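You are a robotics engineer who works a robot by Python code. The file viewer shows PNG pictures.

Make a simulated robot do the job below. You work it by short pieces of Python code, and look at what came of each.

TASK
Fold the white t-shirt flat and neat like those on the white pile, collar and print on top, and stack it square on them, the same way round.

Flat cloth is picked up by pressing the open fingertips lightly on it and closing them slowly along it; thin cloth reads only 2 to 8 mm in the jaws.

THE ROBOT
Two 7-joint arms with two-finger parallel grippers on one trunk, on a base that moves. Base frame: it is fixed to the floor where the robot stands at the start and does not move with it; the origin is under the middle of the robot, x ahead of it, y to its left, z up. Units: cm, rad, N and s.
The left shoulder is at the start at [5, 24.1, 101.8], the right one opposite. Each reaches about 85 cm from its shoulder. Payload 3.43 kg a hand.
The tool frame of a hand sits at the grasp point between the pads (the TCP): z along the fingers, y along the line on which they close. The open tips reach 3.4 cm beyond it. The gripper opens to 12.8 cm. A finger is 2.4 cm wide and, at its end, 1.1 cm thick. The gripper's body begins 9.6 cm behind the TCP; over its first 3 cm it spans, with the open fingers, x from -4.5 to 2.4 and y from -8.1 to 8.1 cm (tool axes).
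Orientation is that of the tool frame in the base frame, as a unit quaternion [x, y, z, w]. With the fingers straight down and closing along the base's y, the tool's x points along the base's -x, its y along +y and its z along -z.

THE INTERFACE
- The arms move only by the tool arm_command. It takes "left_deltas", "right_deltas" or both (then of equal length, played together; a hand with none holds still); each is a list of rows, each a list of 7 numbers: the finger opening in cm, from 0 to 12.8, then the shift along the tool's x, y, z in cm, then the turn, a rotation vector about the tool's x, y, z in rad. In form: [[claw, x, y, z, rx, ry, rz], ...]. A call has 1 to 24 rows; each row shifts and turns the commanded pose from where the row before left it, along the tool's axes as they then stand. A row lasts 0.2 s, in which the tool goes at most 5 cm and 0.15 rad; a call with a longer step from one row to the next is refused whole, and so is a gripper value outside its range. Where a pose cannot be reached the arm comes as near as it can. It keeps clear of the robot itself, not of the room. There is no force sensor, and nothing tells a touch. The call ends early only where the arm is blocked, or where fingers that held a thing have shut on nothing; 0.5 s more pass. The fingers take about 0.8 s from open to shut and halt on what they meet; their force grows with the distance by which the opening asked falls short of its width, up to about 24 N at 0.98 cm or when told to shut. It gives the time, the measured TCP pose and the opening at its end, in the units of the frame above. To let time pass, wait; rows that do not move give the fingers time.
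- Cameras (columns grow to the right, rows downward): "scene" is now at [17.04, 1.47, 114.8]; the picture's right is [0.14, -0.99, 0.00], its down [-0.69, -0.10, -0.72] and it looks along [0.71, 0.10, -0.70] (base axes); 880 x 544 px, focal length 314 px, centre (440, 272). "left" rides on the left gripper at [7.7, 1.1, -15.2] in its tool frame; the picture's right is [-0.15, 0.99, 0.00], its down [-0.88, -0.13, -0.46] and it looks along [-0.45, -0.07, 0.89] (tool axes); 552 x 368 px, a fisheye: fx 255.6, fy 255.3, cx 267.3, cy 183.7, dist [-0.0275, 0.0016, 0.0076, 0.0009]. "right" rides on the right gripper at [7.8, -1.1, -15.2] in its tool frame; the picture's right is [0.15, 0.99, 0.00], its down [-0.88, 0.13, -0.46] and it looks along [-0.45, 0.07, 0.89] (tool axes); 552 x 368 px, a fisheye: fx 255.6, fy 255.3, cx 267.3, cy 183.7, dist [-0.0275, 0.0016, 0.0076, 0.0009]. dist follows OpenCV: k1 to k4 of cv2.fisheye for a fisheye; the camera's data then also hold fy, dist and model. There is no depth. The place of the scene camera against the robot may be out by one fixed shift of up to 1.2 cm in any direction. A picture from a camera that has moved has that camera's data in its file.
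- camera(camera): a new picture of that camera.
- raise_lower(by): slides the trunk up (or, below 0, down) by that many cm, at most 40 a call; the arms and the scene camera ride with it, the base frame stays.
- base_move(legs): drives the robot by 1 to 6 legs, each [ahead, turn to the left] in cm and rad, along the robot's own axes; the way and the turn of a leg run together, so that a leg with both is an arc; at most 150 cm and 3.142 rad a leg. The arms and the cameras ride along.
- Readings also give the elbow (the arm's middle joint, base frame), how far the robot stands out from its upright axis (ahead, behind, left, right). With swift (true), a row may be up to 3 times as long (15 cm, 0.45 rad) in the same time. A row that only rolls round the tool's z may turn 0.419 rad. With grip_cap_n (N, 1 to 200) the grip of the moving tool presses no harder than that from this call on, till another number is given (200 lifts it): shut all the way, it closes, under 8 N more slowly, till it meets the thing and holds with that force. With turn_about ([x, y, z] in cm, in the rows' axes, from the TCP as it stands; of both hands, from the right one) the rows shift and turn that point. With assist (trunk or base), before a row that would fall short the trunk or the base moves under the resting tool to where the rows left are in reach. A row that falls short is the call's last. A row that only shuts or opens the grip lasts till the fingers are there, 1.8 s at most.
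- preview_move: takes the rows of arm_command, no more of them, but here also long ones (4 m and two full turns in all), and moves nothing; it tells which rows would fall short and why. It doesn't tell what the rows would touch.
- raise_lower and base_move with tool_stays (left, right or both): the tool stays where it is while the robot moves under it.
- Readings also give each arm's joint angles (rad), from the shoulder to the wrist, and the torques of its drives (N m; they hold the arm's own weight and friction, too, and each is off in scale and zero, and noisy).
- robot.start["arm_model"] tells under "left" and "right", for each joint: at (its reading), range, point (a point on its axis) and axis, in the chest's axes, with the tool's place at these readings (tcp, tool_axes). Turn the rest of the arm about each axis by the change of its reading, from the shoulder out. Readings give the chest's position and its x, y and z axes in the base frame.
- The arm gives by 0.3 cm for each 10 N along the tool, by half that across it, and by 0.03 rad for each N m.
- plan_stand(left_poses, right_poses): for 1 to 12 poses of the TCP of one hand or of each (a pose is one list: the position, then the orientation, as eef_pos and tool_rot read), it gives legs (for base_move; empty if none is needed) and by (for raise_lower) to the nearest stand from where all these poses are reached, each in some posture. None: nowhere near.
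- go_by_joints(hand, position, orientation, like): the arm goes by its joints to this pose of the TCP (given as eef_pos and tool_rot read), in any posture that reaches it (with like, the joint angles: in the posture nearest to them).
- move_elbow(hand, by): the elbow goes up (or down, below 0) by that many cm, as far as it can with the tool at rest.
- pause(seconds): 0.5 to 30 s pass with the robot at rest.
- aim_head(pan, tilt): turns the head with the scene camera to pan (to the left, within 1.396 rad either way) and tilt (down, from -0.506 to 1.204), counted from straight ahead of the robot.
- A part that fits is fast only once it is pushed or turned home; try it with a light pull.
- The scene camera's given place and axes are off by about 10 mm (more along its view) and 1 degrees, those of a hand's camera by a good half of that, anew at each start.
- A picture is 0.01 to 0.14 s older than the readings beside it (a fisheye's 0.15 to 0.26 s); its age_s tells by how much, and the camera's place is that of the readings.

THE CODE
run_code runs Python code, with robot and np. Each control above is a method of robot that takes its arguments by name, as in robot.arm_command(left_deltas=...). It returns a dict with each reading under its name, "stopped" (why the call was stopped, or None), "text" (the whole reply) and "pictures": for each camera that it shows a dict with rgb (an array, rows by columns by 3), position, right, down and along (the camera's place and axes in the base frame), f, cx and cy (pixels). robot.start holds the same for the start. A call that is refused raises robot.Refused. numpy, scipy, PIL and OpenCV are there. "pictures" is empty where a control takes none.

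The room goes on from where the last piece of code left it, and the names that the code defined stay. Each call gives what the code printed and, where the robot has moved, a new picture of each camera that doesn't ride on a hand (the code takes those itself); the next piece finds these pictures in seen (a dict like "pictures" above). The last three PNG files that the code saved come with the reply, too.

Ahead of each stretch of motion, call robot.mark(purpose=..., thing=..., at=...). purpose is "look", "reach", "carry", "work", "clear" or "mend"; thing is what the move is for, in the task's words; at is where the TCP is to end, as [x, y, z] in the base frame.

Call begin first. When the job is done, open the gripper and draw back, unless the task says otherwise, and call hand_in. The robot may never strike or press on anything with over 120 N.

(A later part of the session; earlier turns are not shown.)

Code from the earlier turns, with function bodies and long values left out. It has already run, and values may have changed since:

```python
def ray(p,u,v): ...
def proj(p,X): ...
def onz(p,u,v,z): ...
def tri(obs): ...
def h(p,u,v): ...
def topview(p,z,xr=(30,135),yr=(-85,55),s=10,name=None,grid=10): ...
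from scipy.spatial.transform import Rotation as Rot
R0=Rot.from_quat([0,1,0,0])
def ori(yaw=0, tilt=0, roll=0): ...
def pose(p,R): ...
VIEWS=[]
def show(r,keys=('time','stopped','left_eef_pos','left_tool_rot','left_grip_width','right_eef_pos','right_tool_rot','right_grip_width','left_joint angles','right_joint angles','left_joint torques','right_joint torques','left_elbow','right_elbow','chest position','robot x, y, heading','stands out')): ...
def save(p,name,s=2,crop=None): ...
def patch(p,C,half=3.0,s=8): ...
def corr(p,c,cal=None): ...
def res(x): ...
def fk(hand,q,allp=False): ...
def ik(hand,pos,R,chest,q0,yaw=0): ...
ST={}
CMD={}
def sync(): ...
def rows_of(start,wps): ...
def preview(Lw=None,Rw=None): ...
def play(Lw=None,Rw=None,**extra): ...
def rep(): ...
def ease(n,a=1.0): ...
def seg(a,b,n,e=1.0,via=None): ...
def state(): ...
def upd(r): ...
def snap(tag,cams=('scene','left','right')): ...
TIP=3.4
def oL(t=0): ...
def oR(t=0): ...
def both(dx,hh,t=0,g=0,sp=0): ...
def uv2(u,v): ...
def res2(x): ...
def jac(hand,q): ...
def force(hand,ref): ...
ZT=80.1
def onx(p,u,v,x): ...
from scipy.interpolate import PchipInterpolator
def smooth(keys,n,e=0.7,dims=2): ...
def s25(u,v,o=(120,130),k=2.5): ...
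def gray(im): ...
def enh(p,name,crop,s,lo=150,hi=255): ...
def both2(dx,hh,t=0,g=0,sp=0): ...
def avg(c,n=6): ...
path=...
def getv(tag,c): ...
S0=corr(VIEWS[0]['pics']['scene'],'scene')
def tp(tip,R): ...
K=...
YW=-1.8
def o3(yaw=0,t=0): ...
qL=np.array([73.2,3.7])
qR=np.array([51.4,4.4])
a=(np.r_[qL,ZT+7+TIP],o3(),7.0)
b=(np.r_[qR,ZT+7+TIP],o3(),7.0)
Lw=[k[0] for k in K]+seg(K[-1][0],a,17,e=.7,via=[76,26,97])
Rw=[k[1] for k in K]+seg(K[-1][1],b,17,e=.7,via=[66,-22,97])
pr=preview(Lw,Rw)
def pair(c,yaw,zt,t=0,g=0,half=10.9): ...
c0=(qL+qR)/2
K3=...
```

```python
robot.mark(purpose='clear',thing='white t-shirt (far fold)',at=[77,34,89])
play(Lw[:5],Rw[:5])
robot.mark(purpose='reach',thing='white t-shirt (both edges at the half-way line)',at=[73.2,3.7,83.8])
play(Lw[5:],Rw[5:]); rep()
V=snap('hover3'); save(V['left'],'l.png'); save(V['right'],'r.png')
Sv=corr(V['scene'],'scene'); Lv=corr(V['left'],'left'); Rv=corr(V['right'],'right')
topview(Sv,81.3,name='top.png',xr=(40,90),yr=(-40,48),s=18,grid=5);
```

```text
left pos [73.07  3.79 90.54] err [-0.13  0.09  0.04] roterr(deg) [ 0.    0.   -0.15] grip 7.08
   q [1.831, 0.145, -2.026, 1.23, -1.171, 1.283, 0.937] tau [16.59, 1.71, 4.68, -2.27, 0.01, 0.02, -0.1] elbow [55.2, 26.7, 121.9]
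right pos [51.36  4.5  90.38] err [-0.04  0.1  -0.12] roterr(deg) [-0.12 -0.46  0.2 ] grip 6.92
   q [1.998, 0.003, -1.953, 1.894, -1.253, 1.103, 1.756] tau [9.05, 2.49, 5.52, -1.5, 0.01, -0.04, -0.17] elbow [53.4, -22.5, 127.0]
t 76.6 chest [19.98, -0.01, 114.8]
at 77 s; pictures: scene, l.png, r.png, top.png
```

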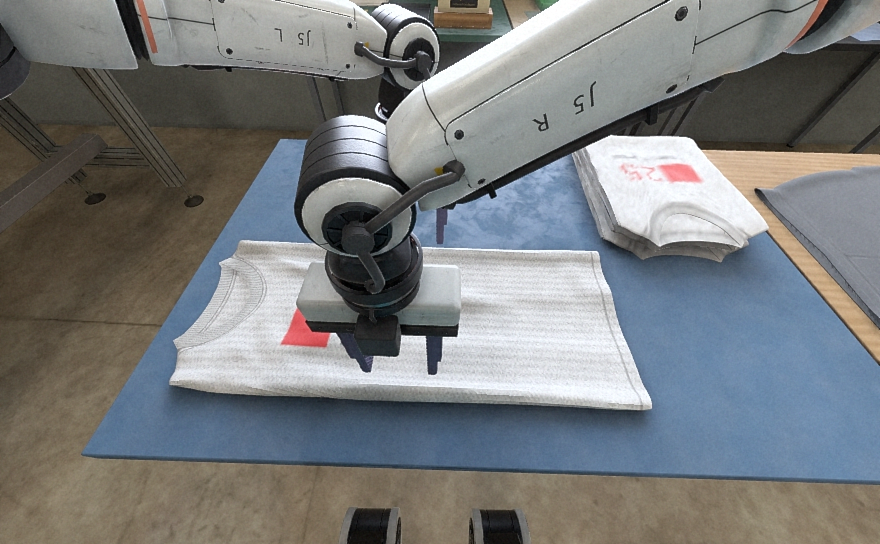

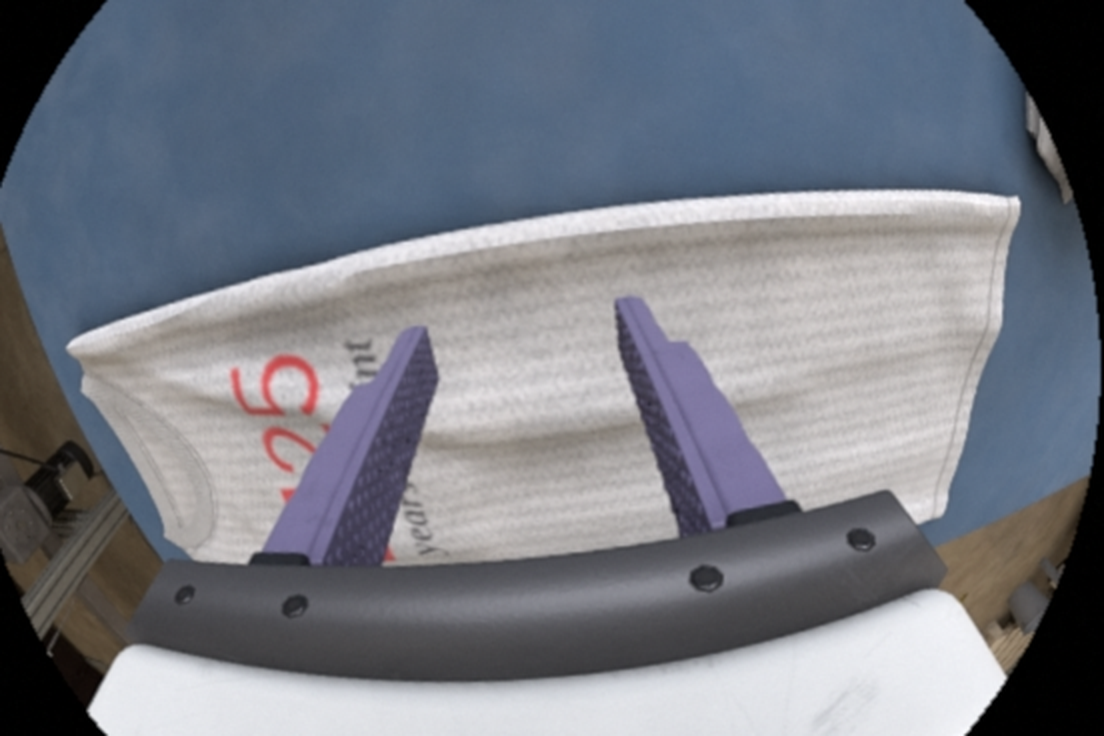

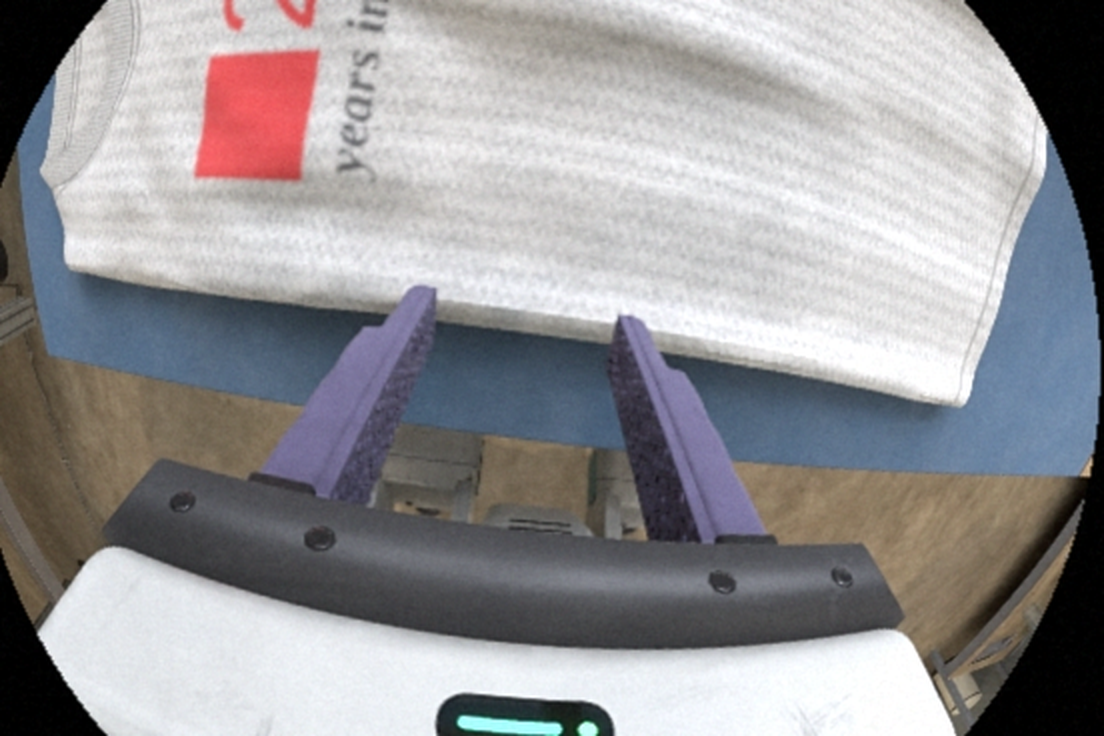

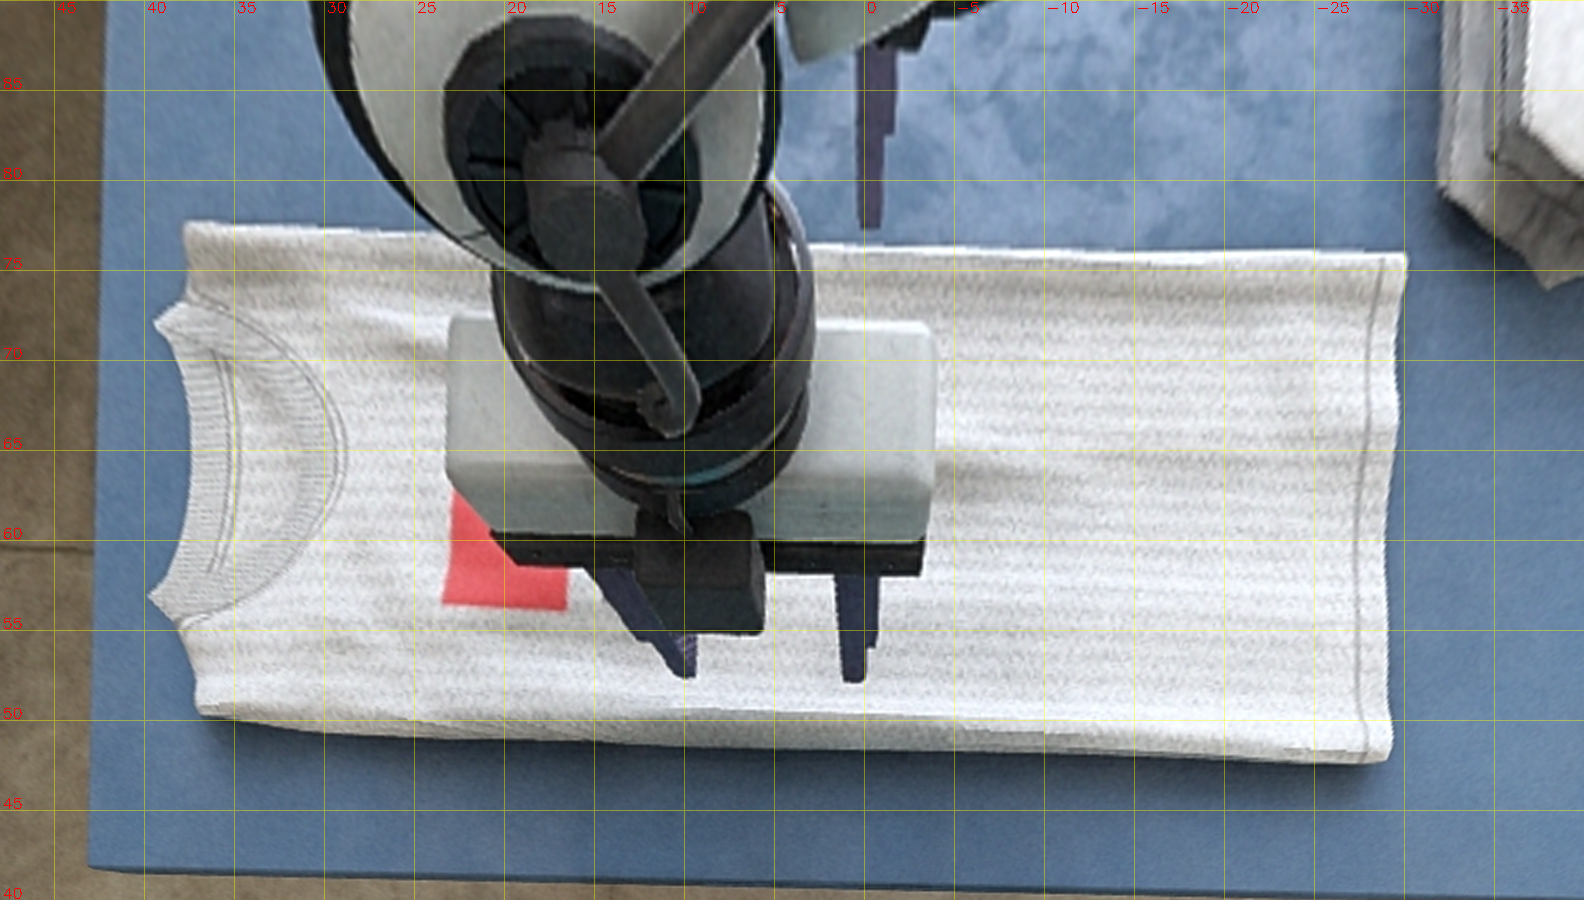

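```python
def fromtop(c,r_,z=81.3,xr1=90,yr1=48,s=18): 
    X=np.array([xr1-r_/s,yr1-c/s,z]); return (Sv,*proj(Sv,X))
print('farSh',tri([fromtop(186,224),h(Lv,67,348)]))
print('farHem',tri([fromtop(1407,254),h(Lv,1019,198)]))
print('nearSh',tri([fromtop(198,710),h(Rv,66,266)]))
print('nearHem',tri([fromtop(1390,758),h(Rv,965,404)]))
print('colN',tri([fromtop(148,596),h(Rv,39,170)]))
print('colF',tri([fromtop(153,323),h(Lv,80,382)]))
print('sq1',tri([fromtop(442,603),h(Rv,195,178)]),'sq2',tri([fromtop(566,610),h(Rv,301,181)]))
for z in (81,82,83): print(z,'far edge L',onz(Lv,530/2,219/2,z),'far edge S',onz(*fromtop(830,245),z),'near edge S',onz(*fromtop(785,749),z),'near edge R',onz(Rv,525/2,333/2,z))
```

```text
farSh (array([76.77, 36.92, 82.05]), [0.09, 0.09])
farHem (array([ 75.61, -30.  ,  81.78]), [0.15, 0.15])
nearSh (array([50.5 , 36.88, 81.38]), [0.04, 0.04])
nearHem (array([ 48.01, -29.26,  81.58]), [0.25, 0.25])
colN (array([57.41, 40.8 , 80.12]), [0.03, 0.03])
colF (array([73.29, 40.85, 79.65]), [0.1, 0.1])
sq1 (array([56.11, 22.98, 82.13]), [0.02, 0.02]) sq2 (array([55.84, 16.32, 81.89]), [0.01, 0.01])
81 far edge L [76.43  2.79 81.  ] far edge S [76.66  1.9  81.  ] near edge S [48.47  4.42 81.  ] near edge R [48.58  4.21 81.  ]
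82 far edge L [76.61  2.76 82.  ] far edge S [75.76  1.86 82.  ] near edge S [48.2   4.32 82.  ] near edge R [49.    4.25 82.  ]
83 far edge L [76.79  2.73 83.  ] far edge S [74.86  1.81 83.  ] near edge S [47.93  4.21 83.  ] near edge R [49.42  4.29 83.  ]
at 77 s; pictures: none, as the robot has not moved
```

```python
sync()
YW=-1.2
c0=np.array([62.45,4.2]); HALF=11.25
def pair(c,yaw,zt,t=0,g=0,half=HALF):
    R=o3(yaw,t) ; d=Rot.from_rotvec([0,0,np.radians(YW+yaw)]).apply([1,0,0])
    c=np.array([c[0],c[1],zt])
    return (tp(c+half*d,R),R,g),(tp(c-half*d,R),R,g)
a,b=pair(c0,0,ZT+1.2,0,7.0)
play(seg(CMD['left'],a,5),seg(CMD['right'],b,5)); REF=dict(ST); rep()
a,b=pair(c0,0,ZT+0.15,0,7.0); play(seg(CMD['left'],a,3,0),seg(CMD['right'],b,3,0)); rep(); print([force(x,REF) for x in('left','right')])
V=snap('press3'); save(V['left'],'l.png'); save(V['right'],'r.png')
```

```text
left pos [73.69  4.02 84.68] err [-0.01  0.06 -0.02] roterr(deg) [-0.11  0.12 -0.18] grip 6.97
   q [1.721, 0.119, -2.066, 1.171, -1.225, 1.201, 0.927] tau [18.13, 1.67, 4.3, -2.02, -0.03, 0.0, -0.06] elbow [55.8, 25.9, 118.5]
right pos [51.16  4.42 84.68] err [-0.04 -0.02 -0.02] roterr(deg) [-0.11  0.12 -0.29] grip 6.92
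   q [1.899, -0.045, -2.058, 1.873, -1.365, 1.011, 1.799] tau [10.03, 1.55, 5.67, -0.99, 0.14, 0.05, -0.15] elbow [54.5, -21.0, 123.9]
t 78.4 chest [19.98, -0.01, 114.8]
left pos [73.71  3.98 83.9 ] err [0.01 0.02 0.25] roterr(deg) [ 0.    0.   -0.18] grip 6.97
   q [1.705, 0.113, -2.072, 1.161, -1.234, 1.189, 0.927] tau [15.28, 0.62, 3.5, -1.73, 0.03, -0.21, -0.11] elbow [55.9, 25.8, 118.0]
right pos [51.22  4.44 83.88] err [0.02 0.   0.23] roterr(deg) [-0.   -0.   -0.29] grip 6.92
   q [1.883, -0.054, -2.073, 1.864, -1.382, 0.998, 1.805] tau [8.38, 0.62, 4.71, -0.89, 0.15, -0.22, -0.14] elbow [54.6, -20.8, 123.4]
t 79.3 chest [19.92, -0.02, 114.83]
[array([-0.96,  2.01,  6.32]), array([ 0.13, -1.64,  6.17])]
at 79 s; pictures: scene, l.png, r.png
```

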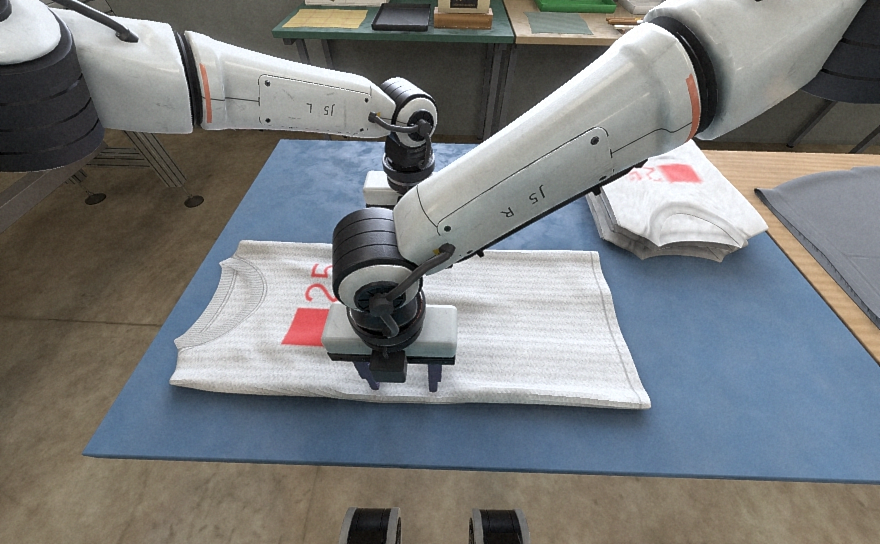

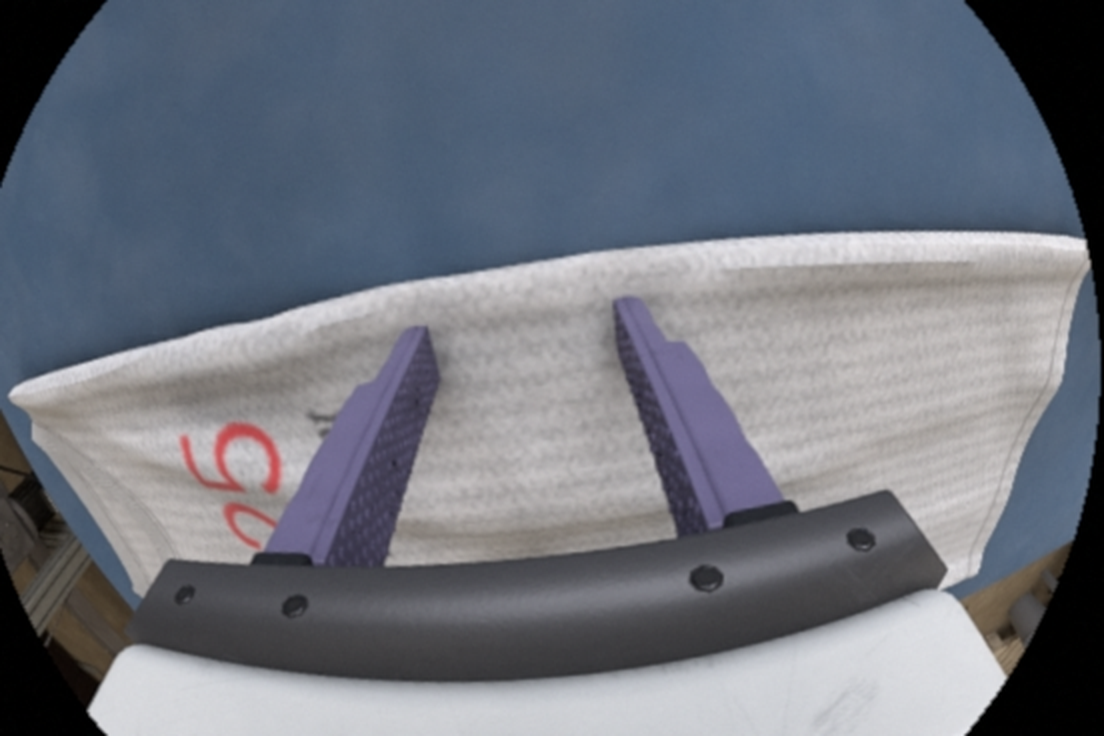

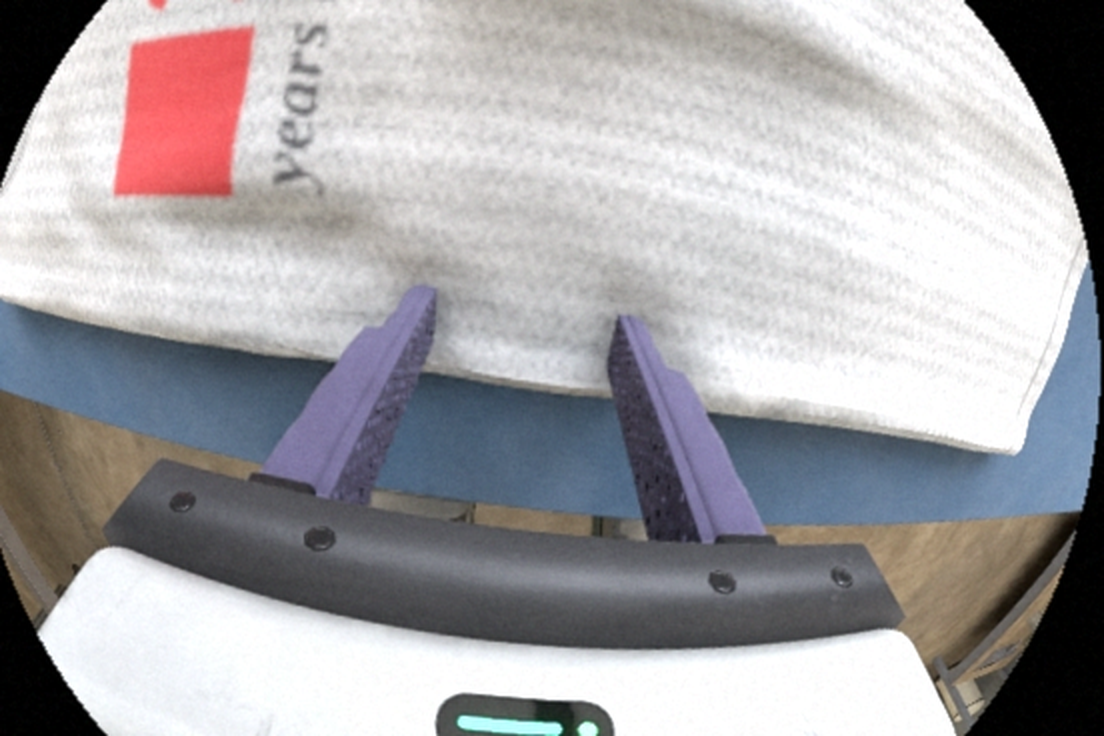

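```python
robot.mark(purpose='work',thing='white t-shirt (pinch the half-way line)',at=[73.7,4.0,83.7])
K=[pair(c0,0,ZT+0.13,0,g) for g in (6.2,5.3,4.4,3.5,2.6,1.7,0)]
play([k[0] for k in K],[k[1] for k in K]); rep(); print([force(x,REF) for x in('left','right')])
V=snap('pinch3'); save(V['left'],'l.png'); save(V['right'],'r.png'); save(V['scene'],'s.png',2.5,(120,130,760,510))
```

```text
left pos [73.7   3.93 83.95] err [ 0.   -0.03  0.32] roterr(deg) [-0.   -0.11 -0.18] grip 0.81
   q [1.707, 0.113, -2.072, 1.162, -1.234, 1.19, 0.929] tau [15.55, 1.03, 3.6, -1.3, -0.02, -0.37, -0.03] elbow [55.9, 25.8, 118.0]
right pos [51.22  4.42 83.88] err [ 0.02 -0.02  0.25] roterr(deg) [-0.23  0.   -0.29] grip 0.67
   q [1.883, -0.056, -2.072, 1.861, -1.379, 1.004, 1.801] tau [8.34, 0.69, 4.62, -1.34, 0.08, -0.16, -0.16] elbow [54.6, -20.8, 123.4]
t 88.4 chest [19.92, -0.02, 114.8]
[array([-0.34,  1.5 ,  5.42]), array([-0.69, -2.08,  7.03])]
at 89 s; pictures: scene, l.png, r.png, s.png
```

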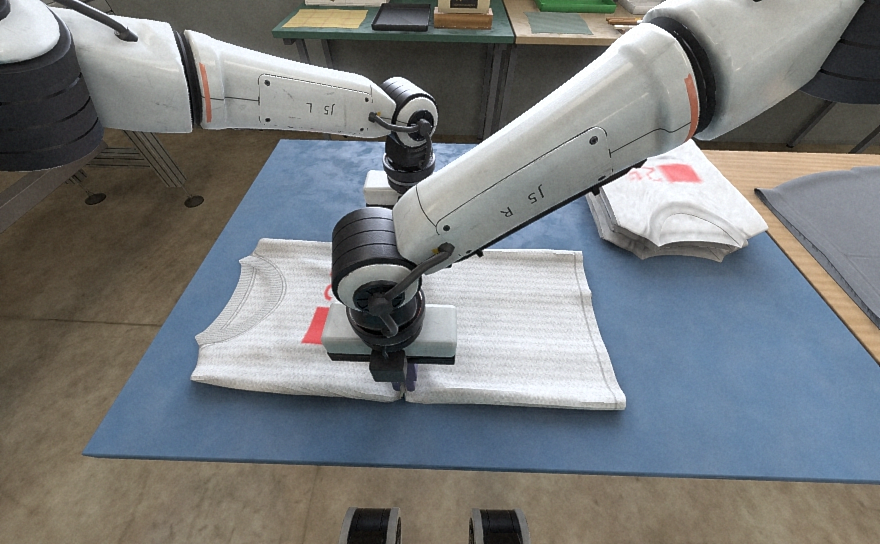

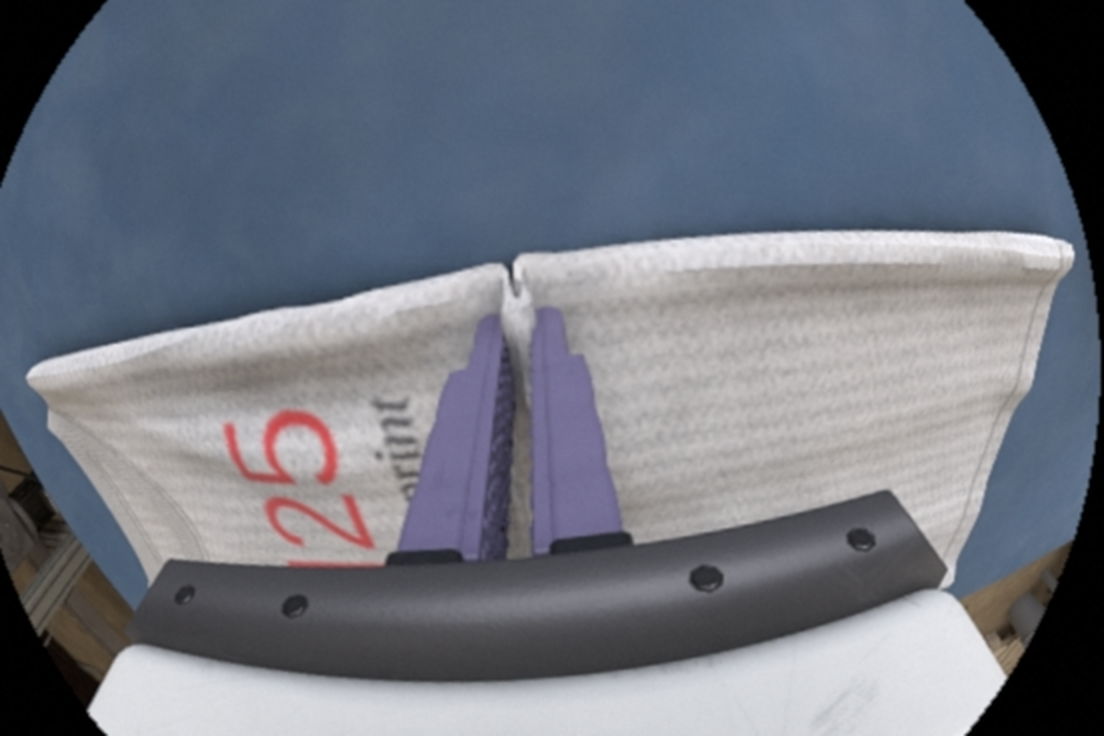

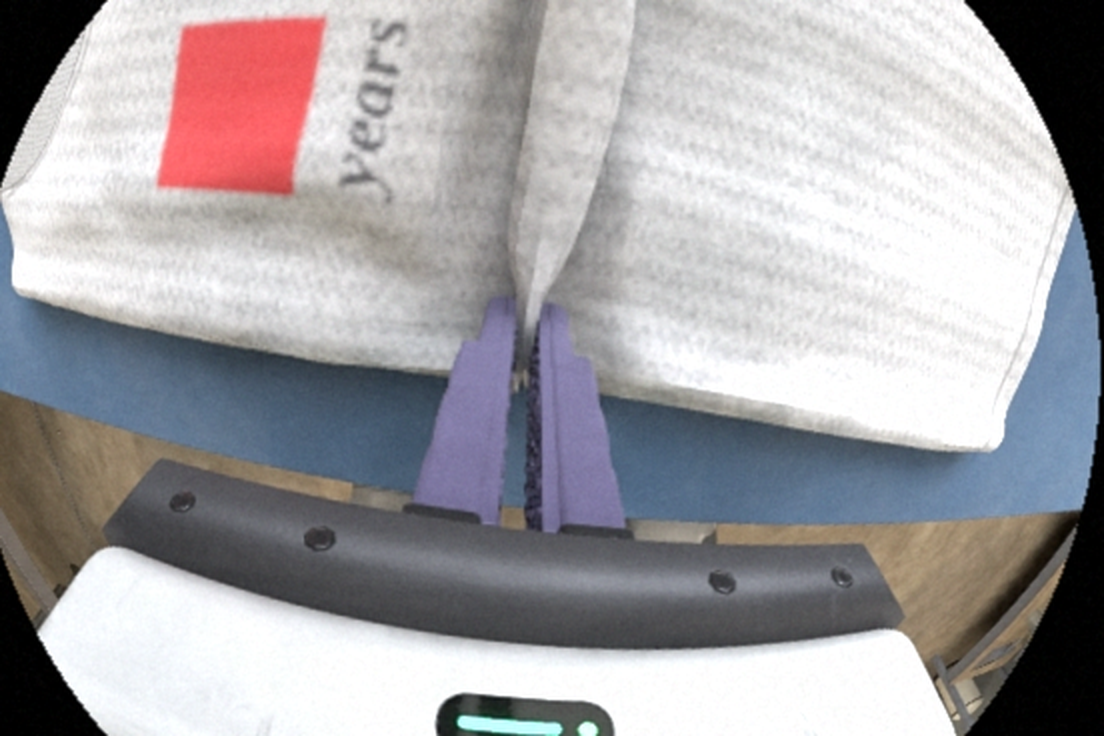

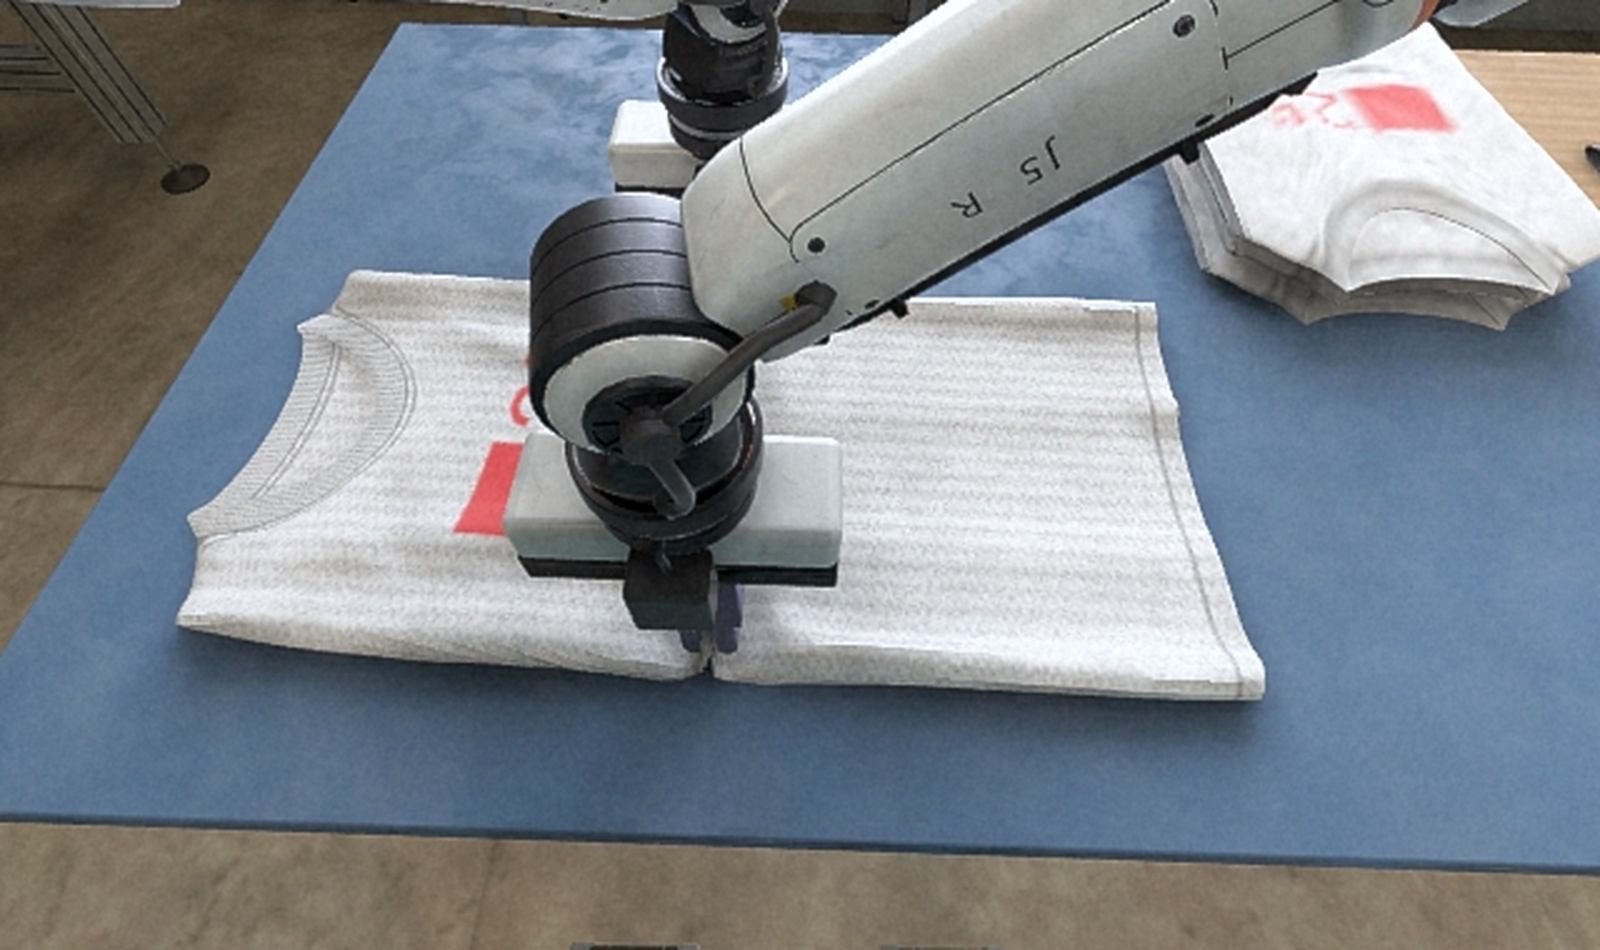

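```python
def pair(c,yaw,zt,t=0,g=0,half=HALF):
    # yaw: 0 as gripped, 90: ridge along y.  t: lean about the ridge, toward the hem side
    Z=Rot.from_rotvec([0,0,np.radians(YW+yaw)])
    R=Z*Rot.from_rotvec([-np.radians(t),0,0])*Rot.from_rotvec([0,0,np.pi])*R0
    d=Z.apply([1,0,0]); c=np.array([c[0],c[1],zt])
    return (tp(c+half*d,R),R,g),(tp(c-half*d,R),R,g)
print(pair([60,0],91.2,120,30)[0][1].apply([0,0,1]))
def keys2(keys,n,e=.7):
    keys=np.array(keys,float); w=np.array([1,1,.25,1,.25,0])
    d=np.r_[0,np.cumsum(np.linalg.norm(np.diff(keys*w,axis=0),axis=1))]
    P_=PchipInterpolator(d/d[-1],keys)(np.minimum(ease(n,e),1))
    K=[pair(k[:2],k[2],k[3],k[4],0,k[5]) for k in P_]
    return [k[0] for k in K],[k[1] for k in K]
H=HALF+0.15
for keys in ([(*c0,0,ZT+.13,0,HALF),(*c0,0,ZT+15,0,H),(*c0,0,ZT+30,0,H),(*c0,0,ZT+36,4,H),(63,3.5,15,ZT+37.5,12,H),(64,2,45,ZT+39,24,H),(65,0,91.2,ZT+42.5,35,H)],):
    Lw,Rw=keys2(keys,24,0); preview(Lw,Rw)
```

```text
[ 0.5  -0.   -0.87]
every row is in reach
at 89 s; pictures: scene
```

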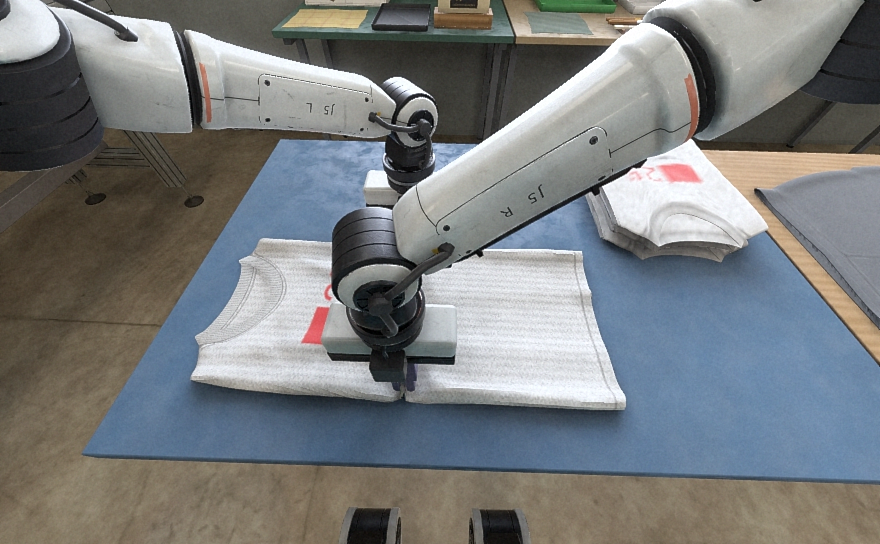

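```python
robot.mark(purpose='work',thing='white t-shirt (fold in half by lifting its middle)',at=[73.8,4,119.5])
Lw,Rw=keys2([(*c0,0,ZT+.13,0,HALF),(*c0,0,ZT+8,0,H),(*c0,0,ZT+17,0,H)],12,.7)
play(Lw,Rw); rep()
V=snap('lift3a'); save(V['left'],'l.png'); save(V['right'],'r.png'); save(V['scene'],'s.png',2.5,(120,130,760,510))
```

```text
left pos [ 73.83   3.98 100.49] err [-0.02  0.02 -0.01] roterr(deg) [-0.11  0.   -0.18] grip 0.81
   q [1.972, 0.138, -1.946, 1.136, -1.075, 1.471, 0.876] tau [17.93, 1.46, 4.68, -3.05, -0.03, -0.05, -0.06] elbow [53.9, 26.4, 126.1]
right pos [ 51.04   4.38 100.45] err [-0.01 -0.06 -0.05] roterr(deg) [-0.34  0.12 -0.18] grip 0.67
   q [2.143, 0.08, -1.77, 1.85, -1.042, 1.304, 1.658] tau [9.26, 3.13, 5.92, -3.4, 0.2, 0.12, -0.17] elbow [51.2, -24.7, 131.1]
t 91.3 chest [19.99, -0.01, 114.63]
at 92 s; pictures: scene, l.png, r.png, s.png
```

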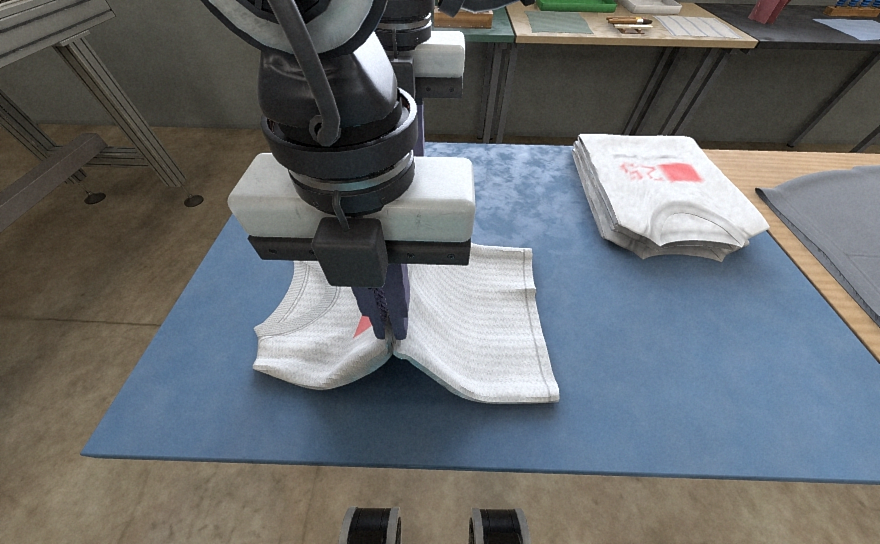

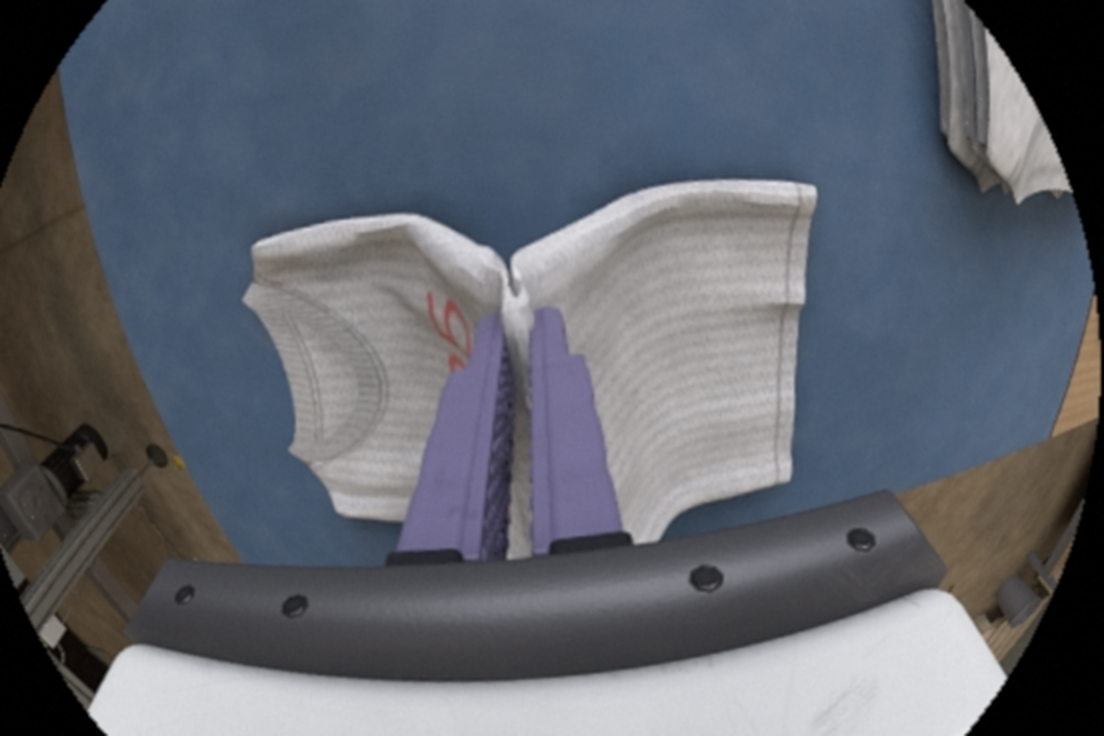

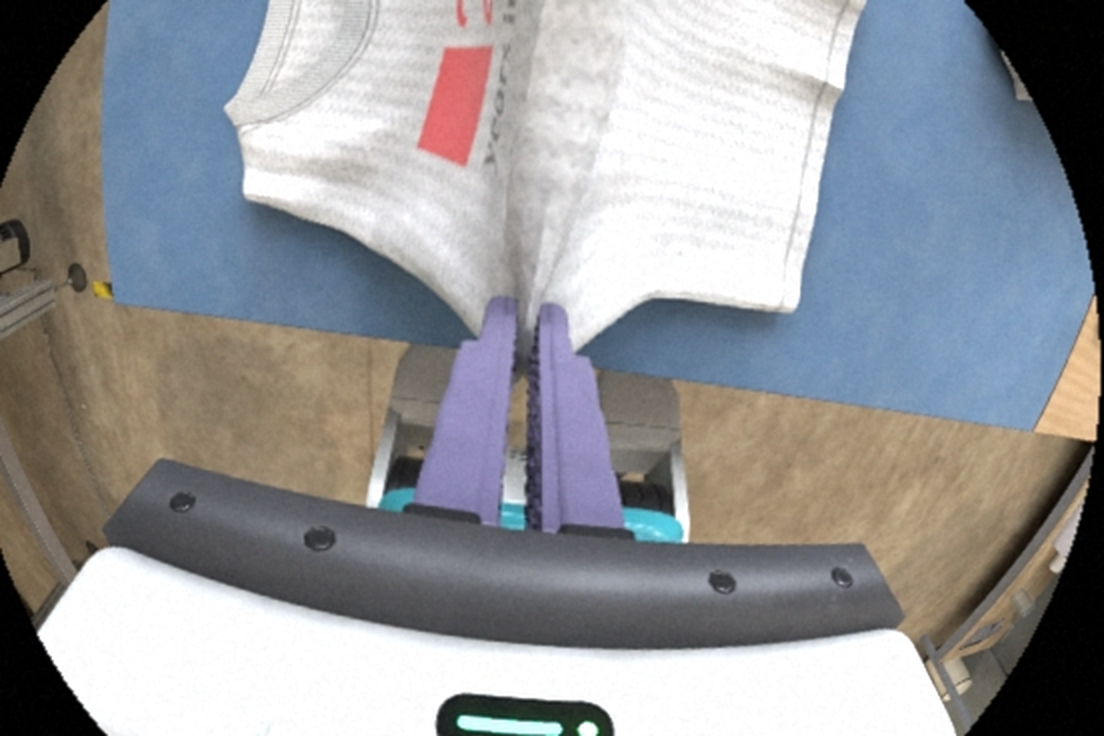

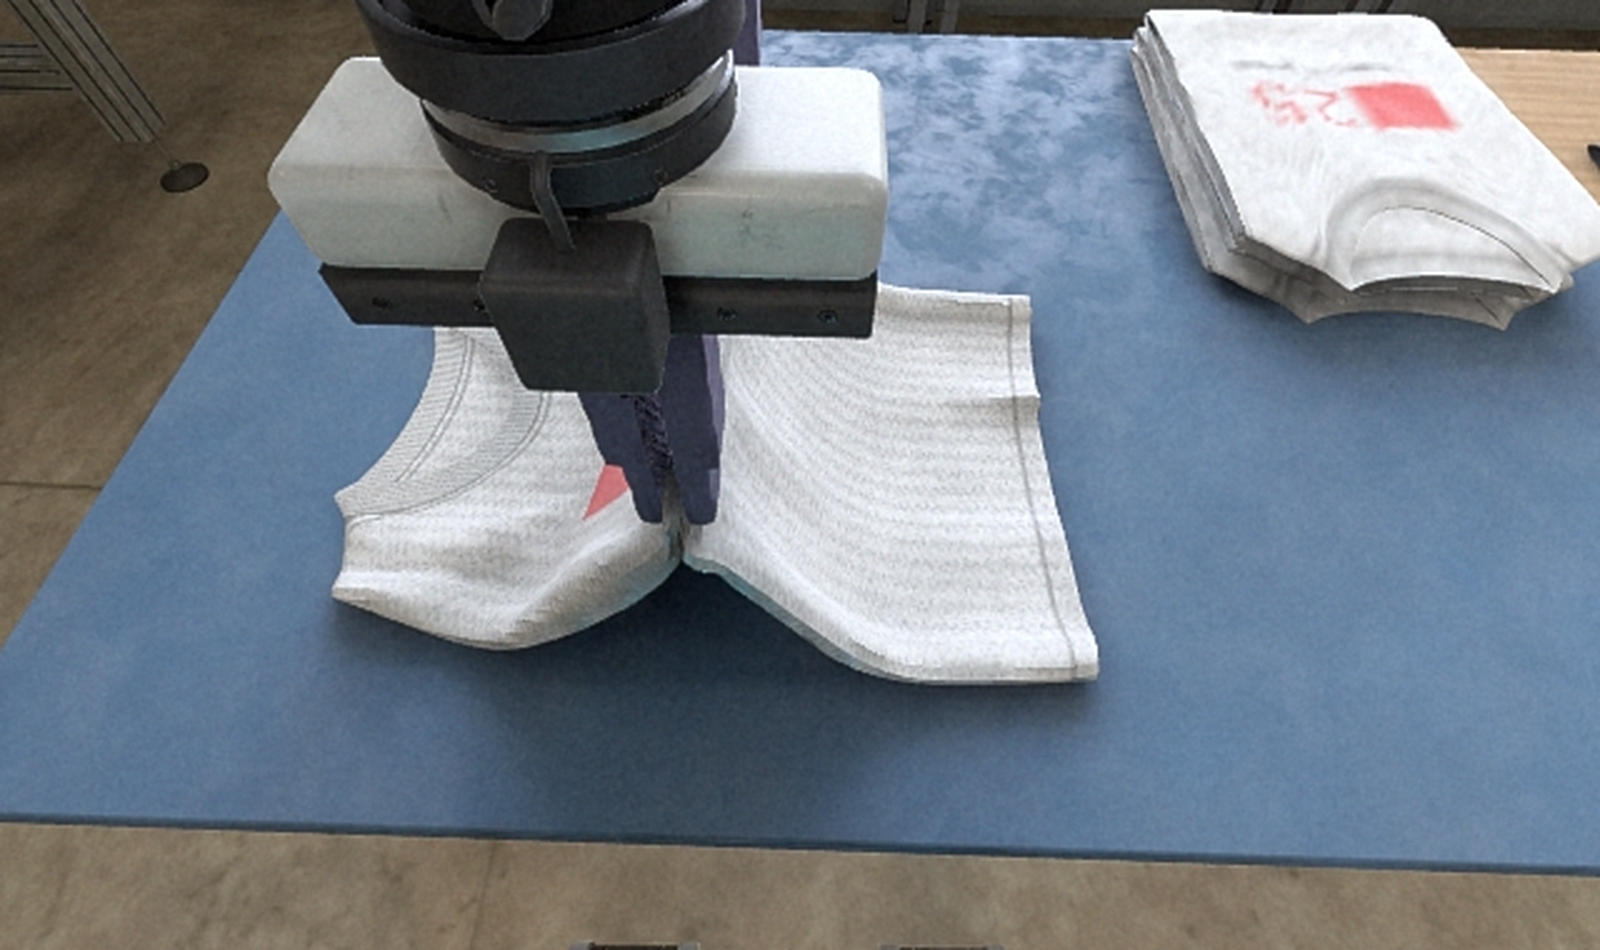

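```python
Lw,Rw=keys2([(*c0,0,ZT+17,0,H),(*c0,0,ZT+30,0,H),(*c0,0,ZT+36,4,H)],14,.8)
pr=preview(Lw,Rw)
if 'every row is in reach' in pr['text']:
    play(Lw,Rw); rep()
    V=snap('lift3b'); save(V['left'],'l.png'); save(V['right'],'r.png')
```

```text
every row is in reach
left pos [ 73.83   4.29 119.47] err [-0.02  0.09 -0.02] roterr(deg) [-0.01 -0.05 -0.17] grip 0.81
   q [2.176, -0.01, -1.826, 0.628, -0.946, 1.871, 0.656] tau [16.64, 2.44, 2.64, -2.39, -0.03, -0.12, -0.05] elbow [50.8, 21.8, 131.9]
right pos [ 51.11   4.67 119.42] err [ 0.05 -0.01 -0.07] roterr(deg) [-0.13  0.18 -0.18] grip 0.67
   q [2.372, 0.016, -1.545, 1.401, -0.784, 1.794, 1.478] tau [8.43, 3.75, 4.7, -4.11, 0.13, 0.22, -0.19] elbow [46.5, -22.7, 137.0]
t 94.8 chest [19.98, -0.01, 114.7]
at 96 s; pictures: scene, l.png, r.png
```

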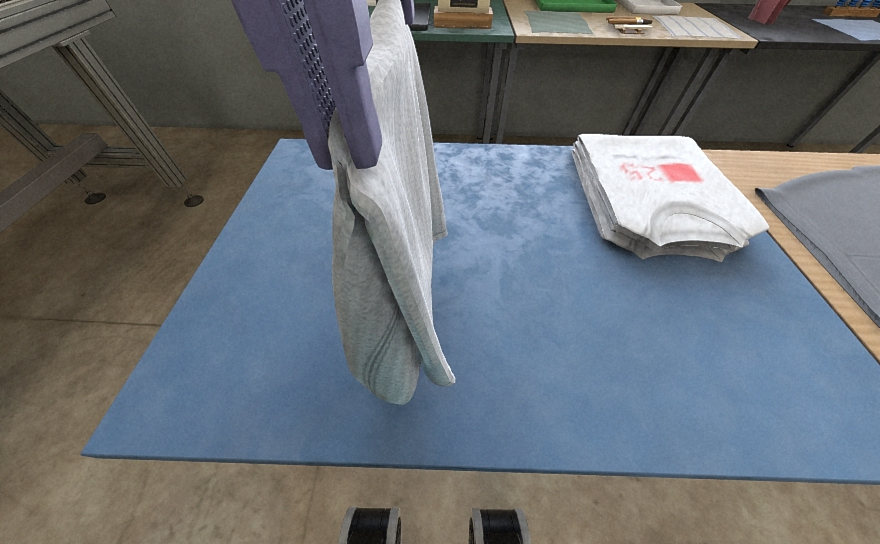

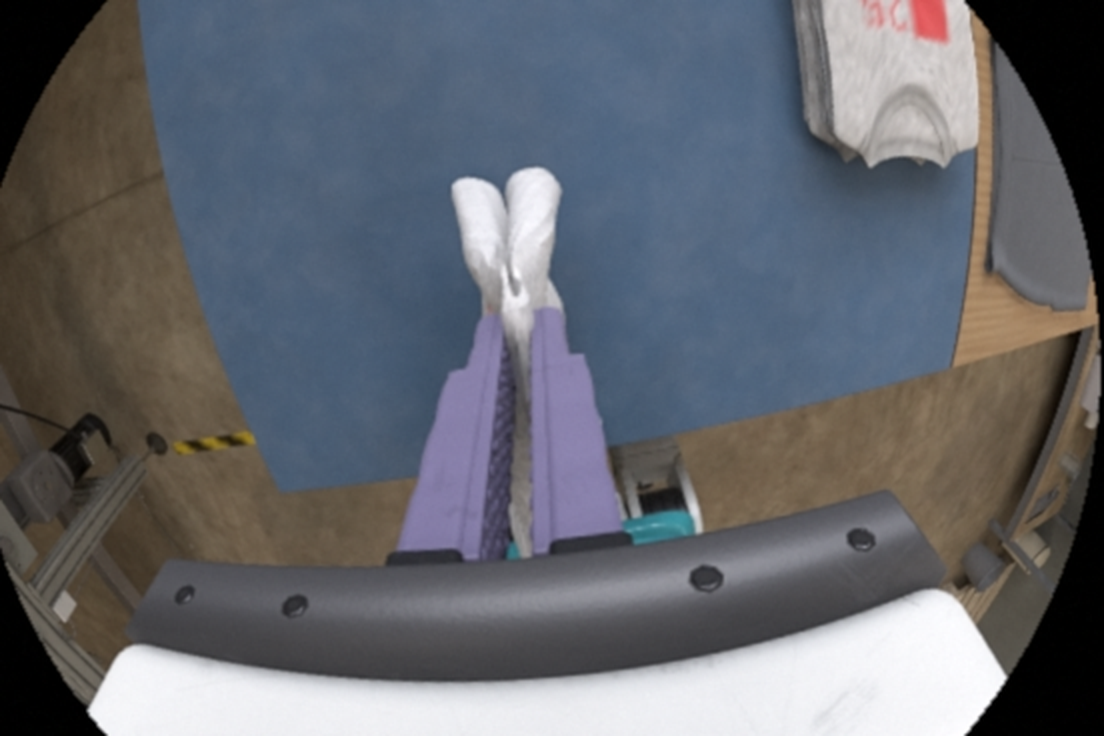

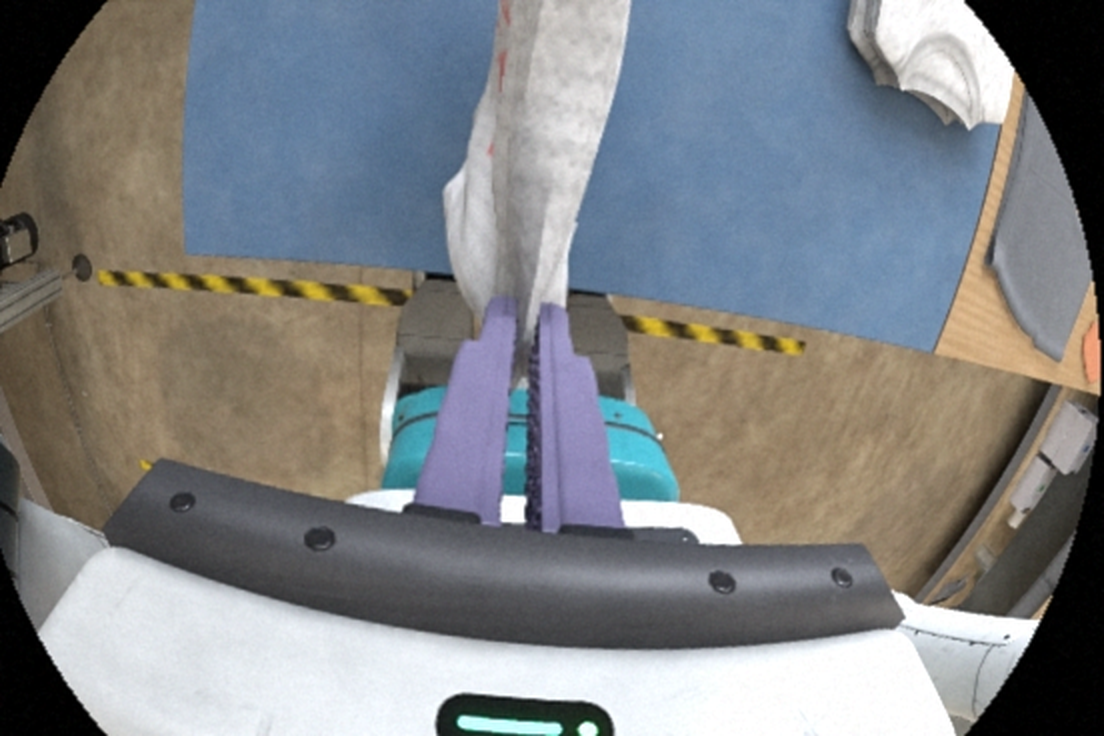

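```python
robot.mark(purpose='carry',thing='white t-shirt',at=[63,11,125])
Lw,Rw=keys2([(*c0,0,ZT+36,4,H),(63,3.5,15,ZT+37.5,12,H),(64,2,45,ZT+39,23,H),(65,0,91.2,ZT+42.5,32,H)],22,1.0)
pr=preview(Lw,Rw)
if 'every row is in reach' in pr['text']:
    play(Lw,Rw); rep()
    V=snap('turn3'); save(V['left'],'l.png'); save(V['right'],'r.png'); save(V['scene'],'s.png',2.5,(220,0,700,380))
```

```text
every row is in reach
left pos [ 63.18  11.58 125.4 ] err [-0.02  0.18 -0.08] roterr(deg) [ 0.01  0.23 -0.33] grip 0.76
   q [2.758, 0.508, -1.967, 1.759, -1.044, 1.428, 2.67] tau [9.25, 0.72, 3.2, -5.18, -0.64, -0.24, -0.06] elbow [36.3, 37.5, 140.3]
right pos [ 63.29 -11.39 125.38] err [ 0.09  0.01 -0.1 ] roterr(deg) [ 0.12  0.08 -0.13] grip 0.64
   q [2.431, 0.548, -1.557, 1.751, -1.283, 1.689, -0.347] tau [8.33, -0.55, 4.91, -3.97, -0.51, -0.09, -0.11] elbow [42.8, -38.6, 135.6]
t 101.0 chest [19.99, -0.02, 114.68]
at 101 s; pictures: scene, l.png, r.png, s.png
```

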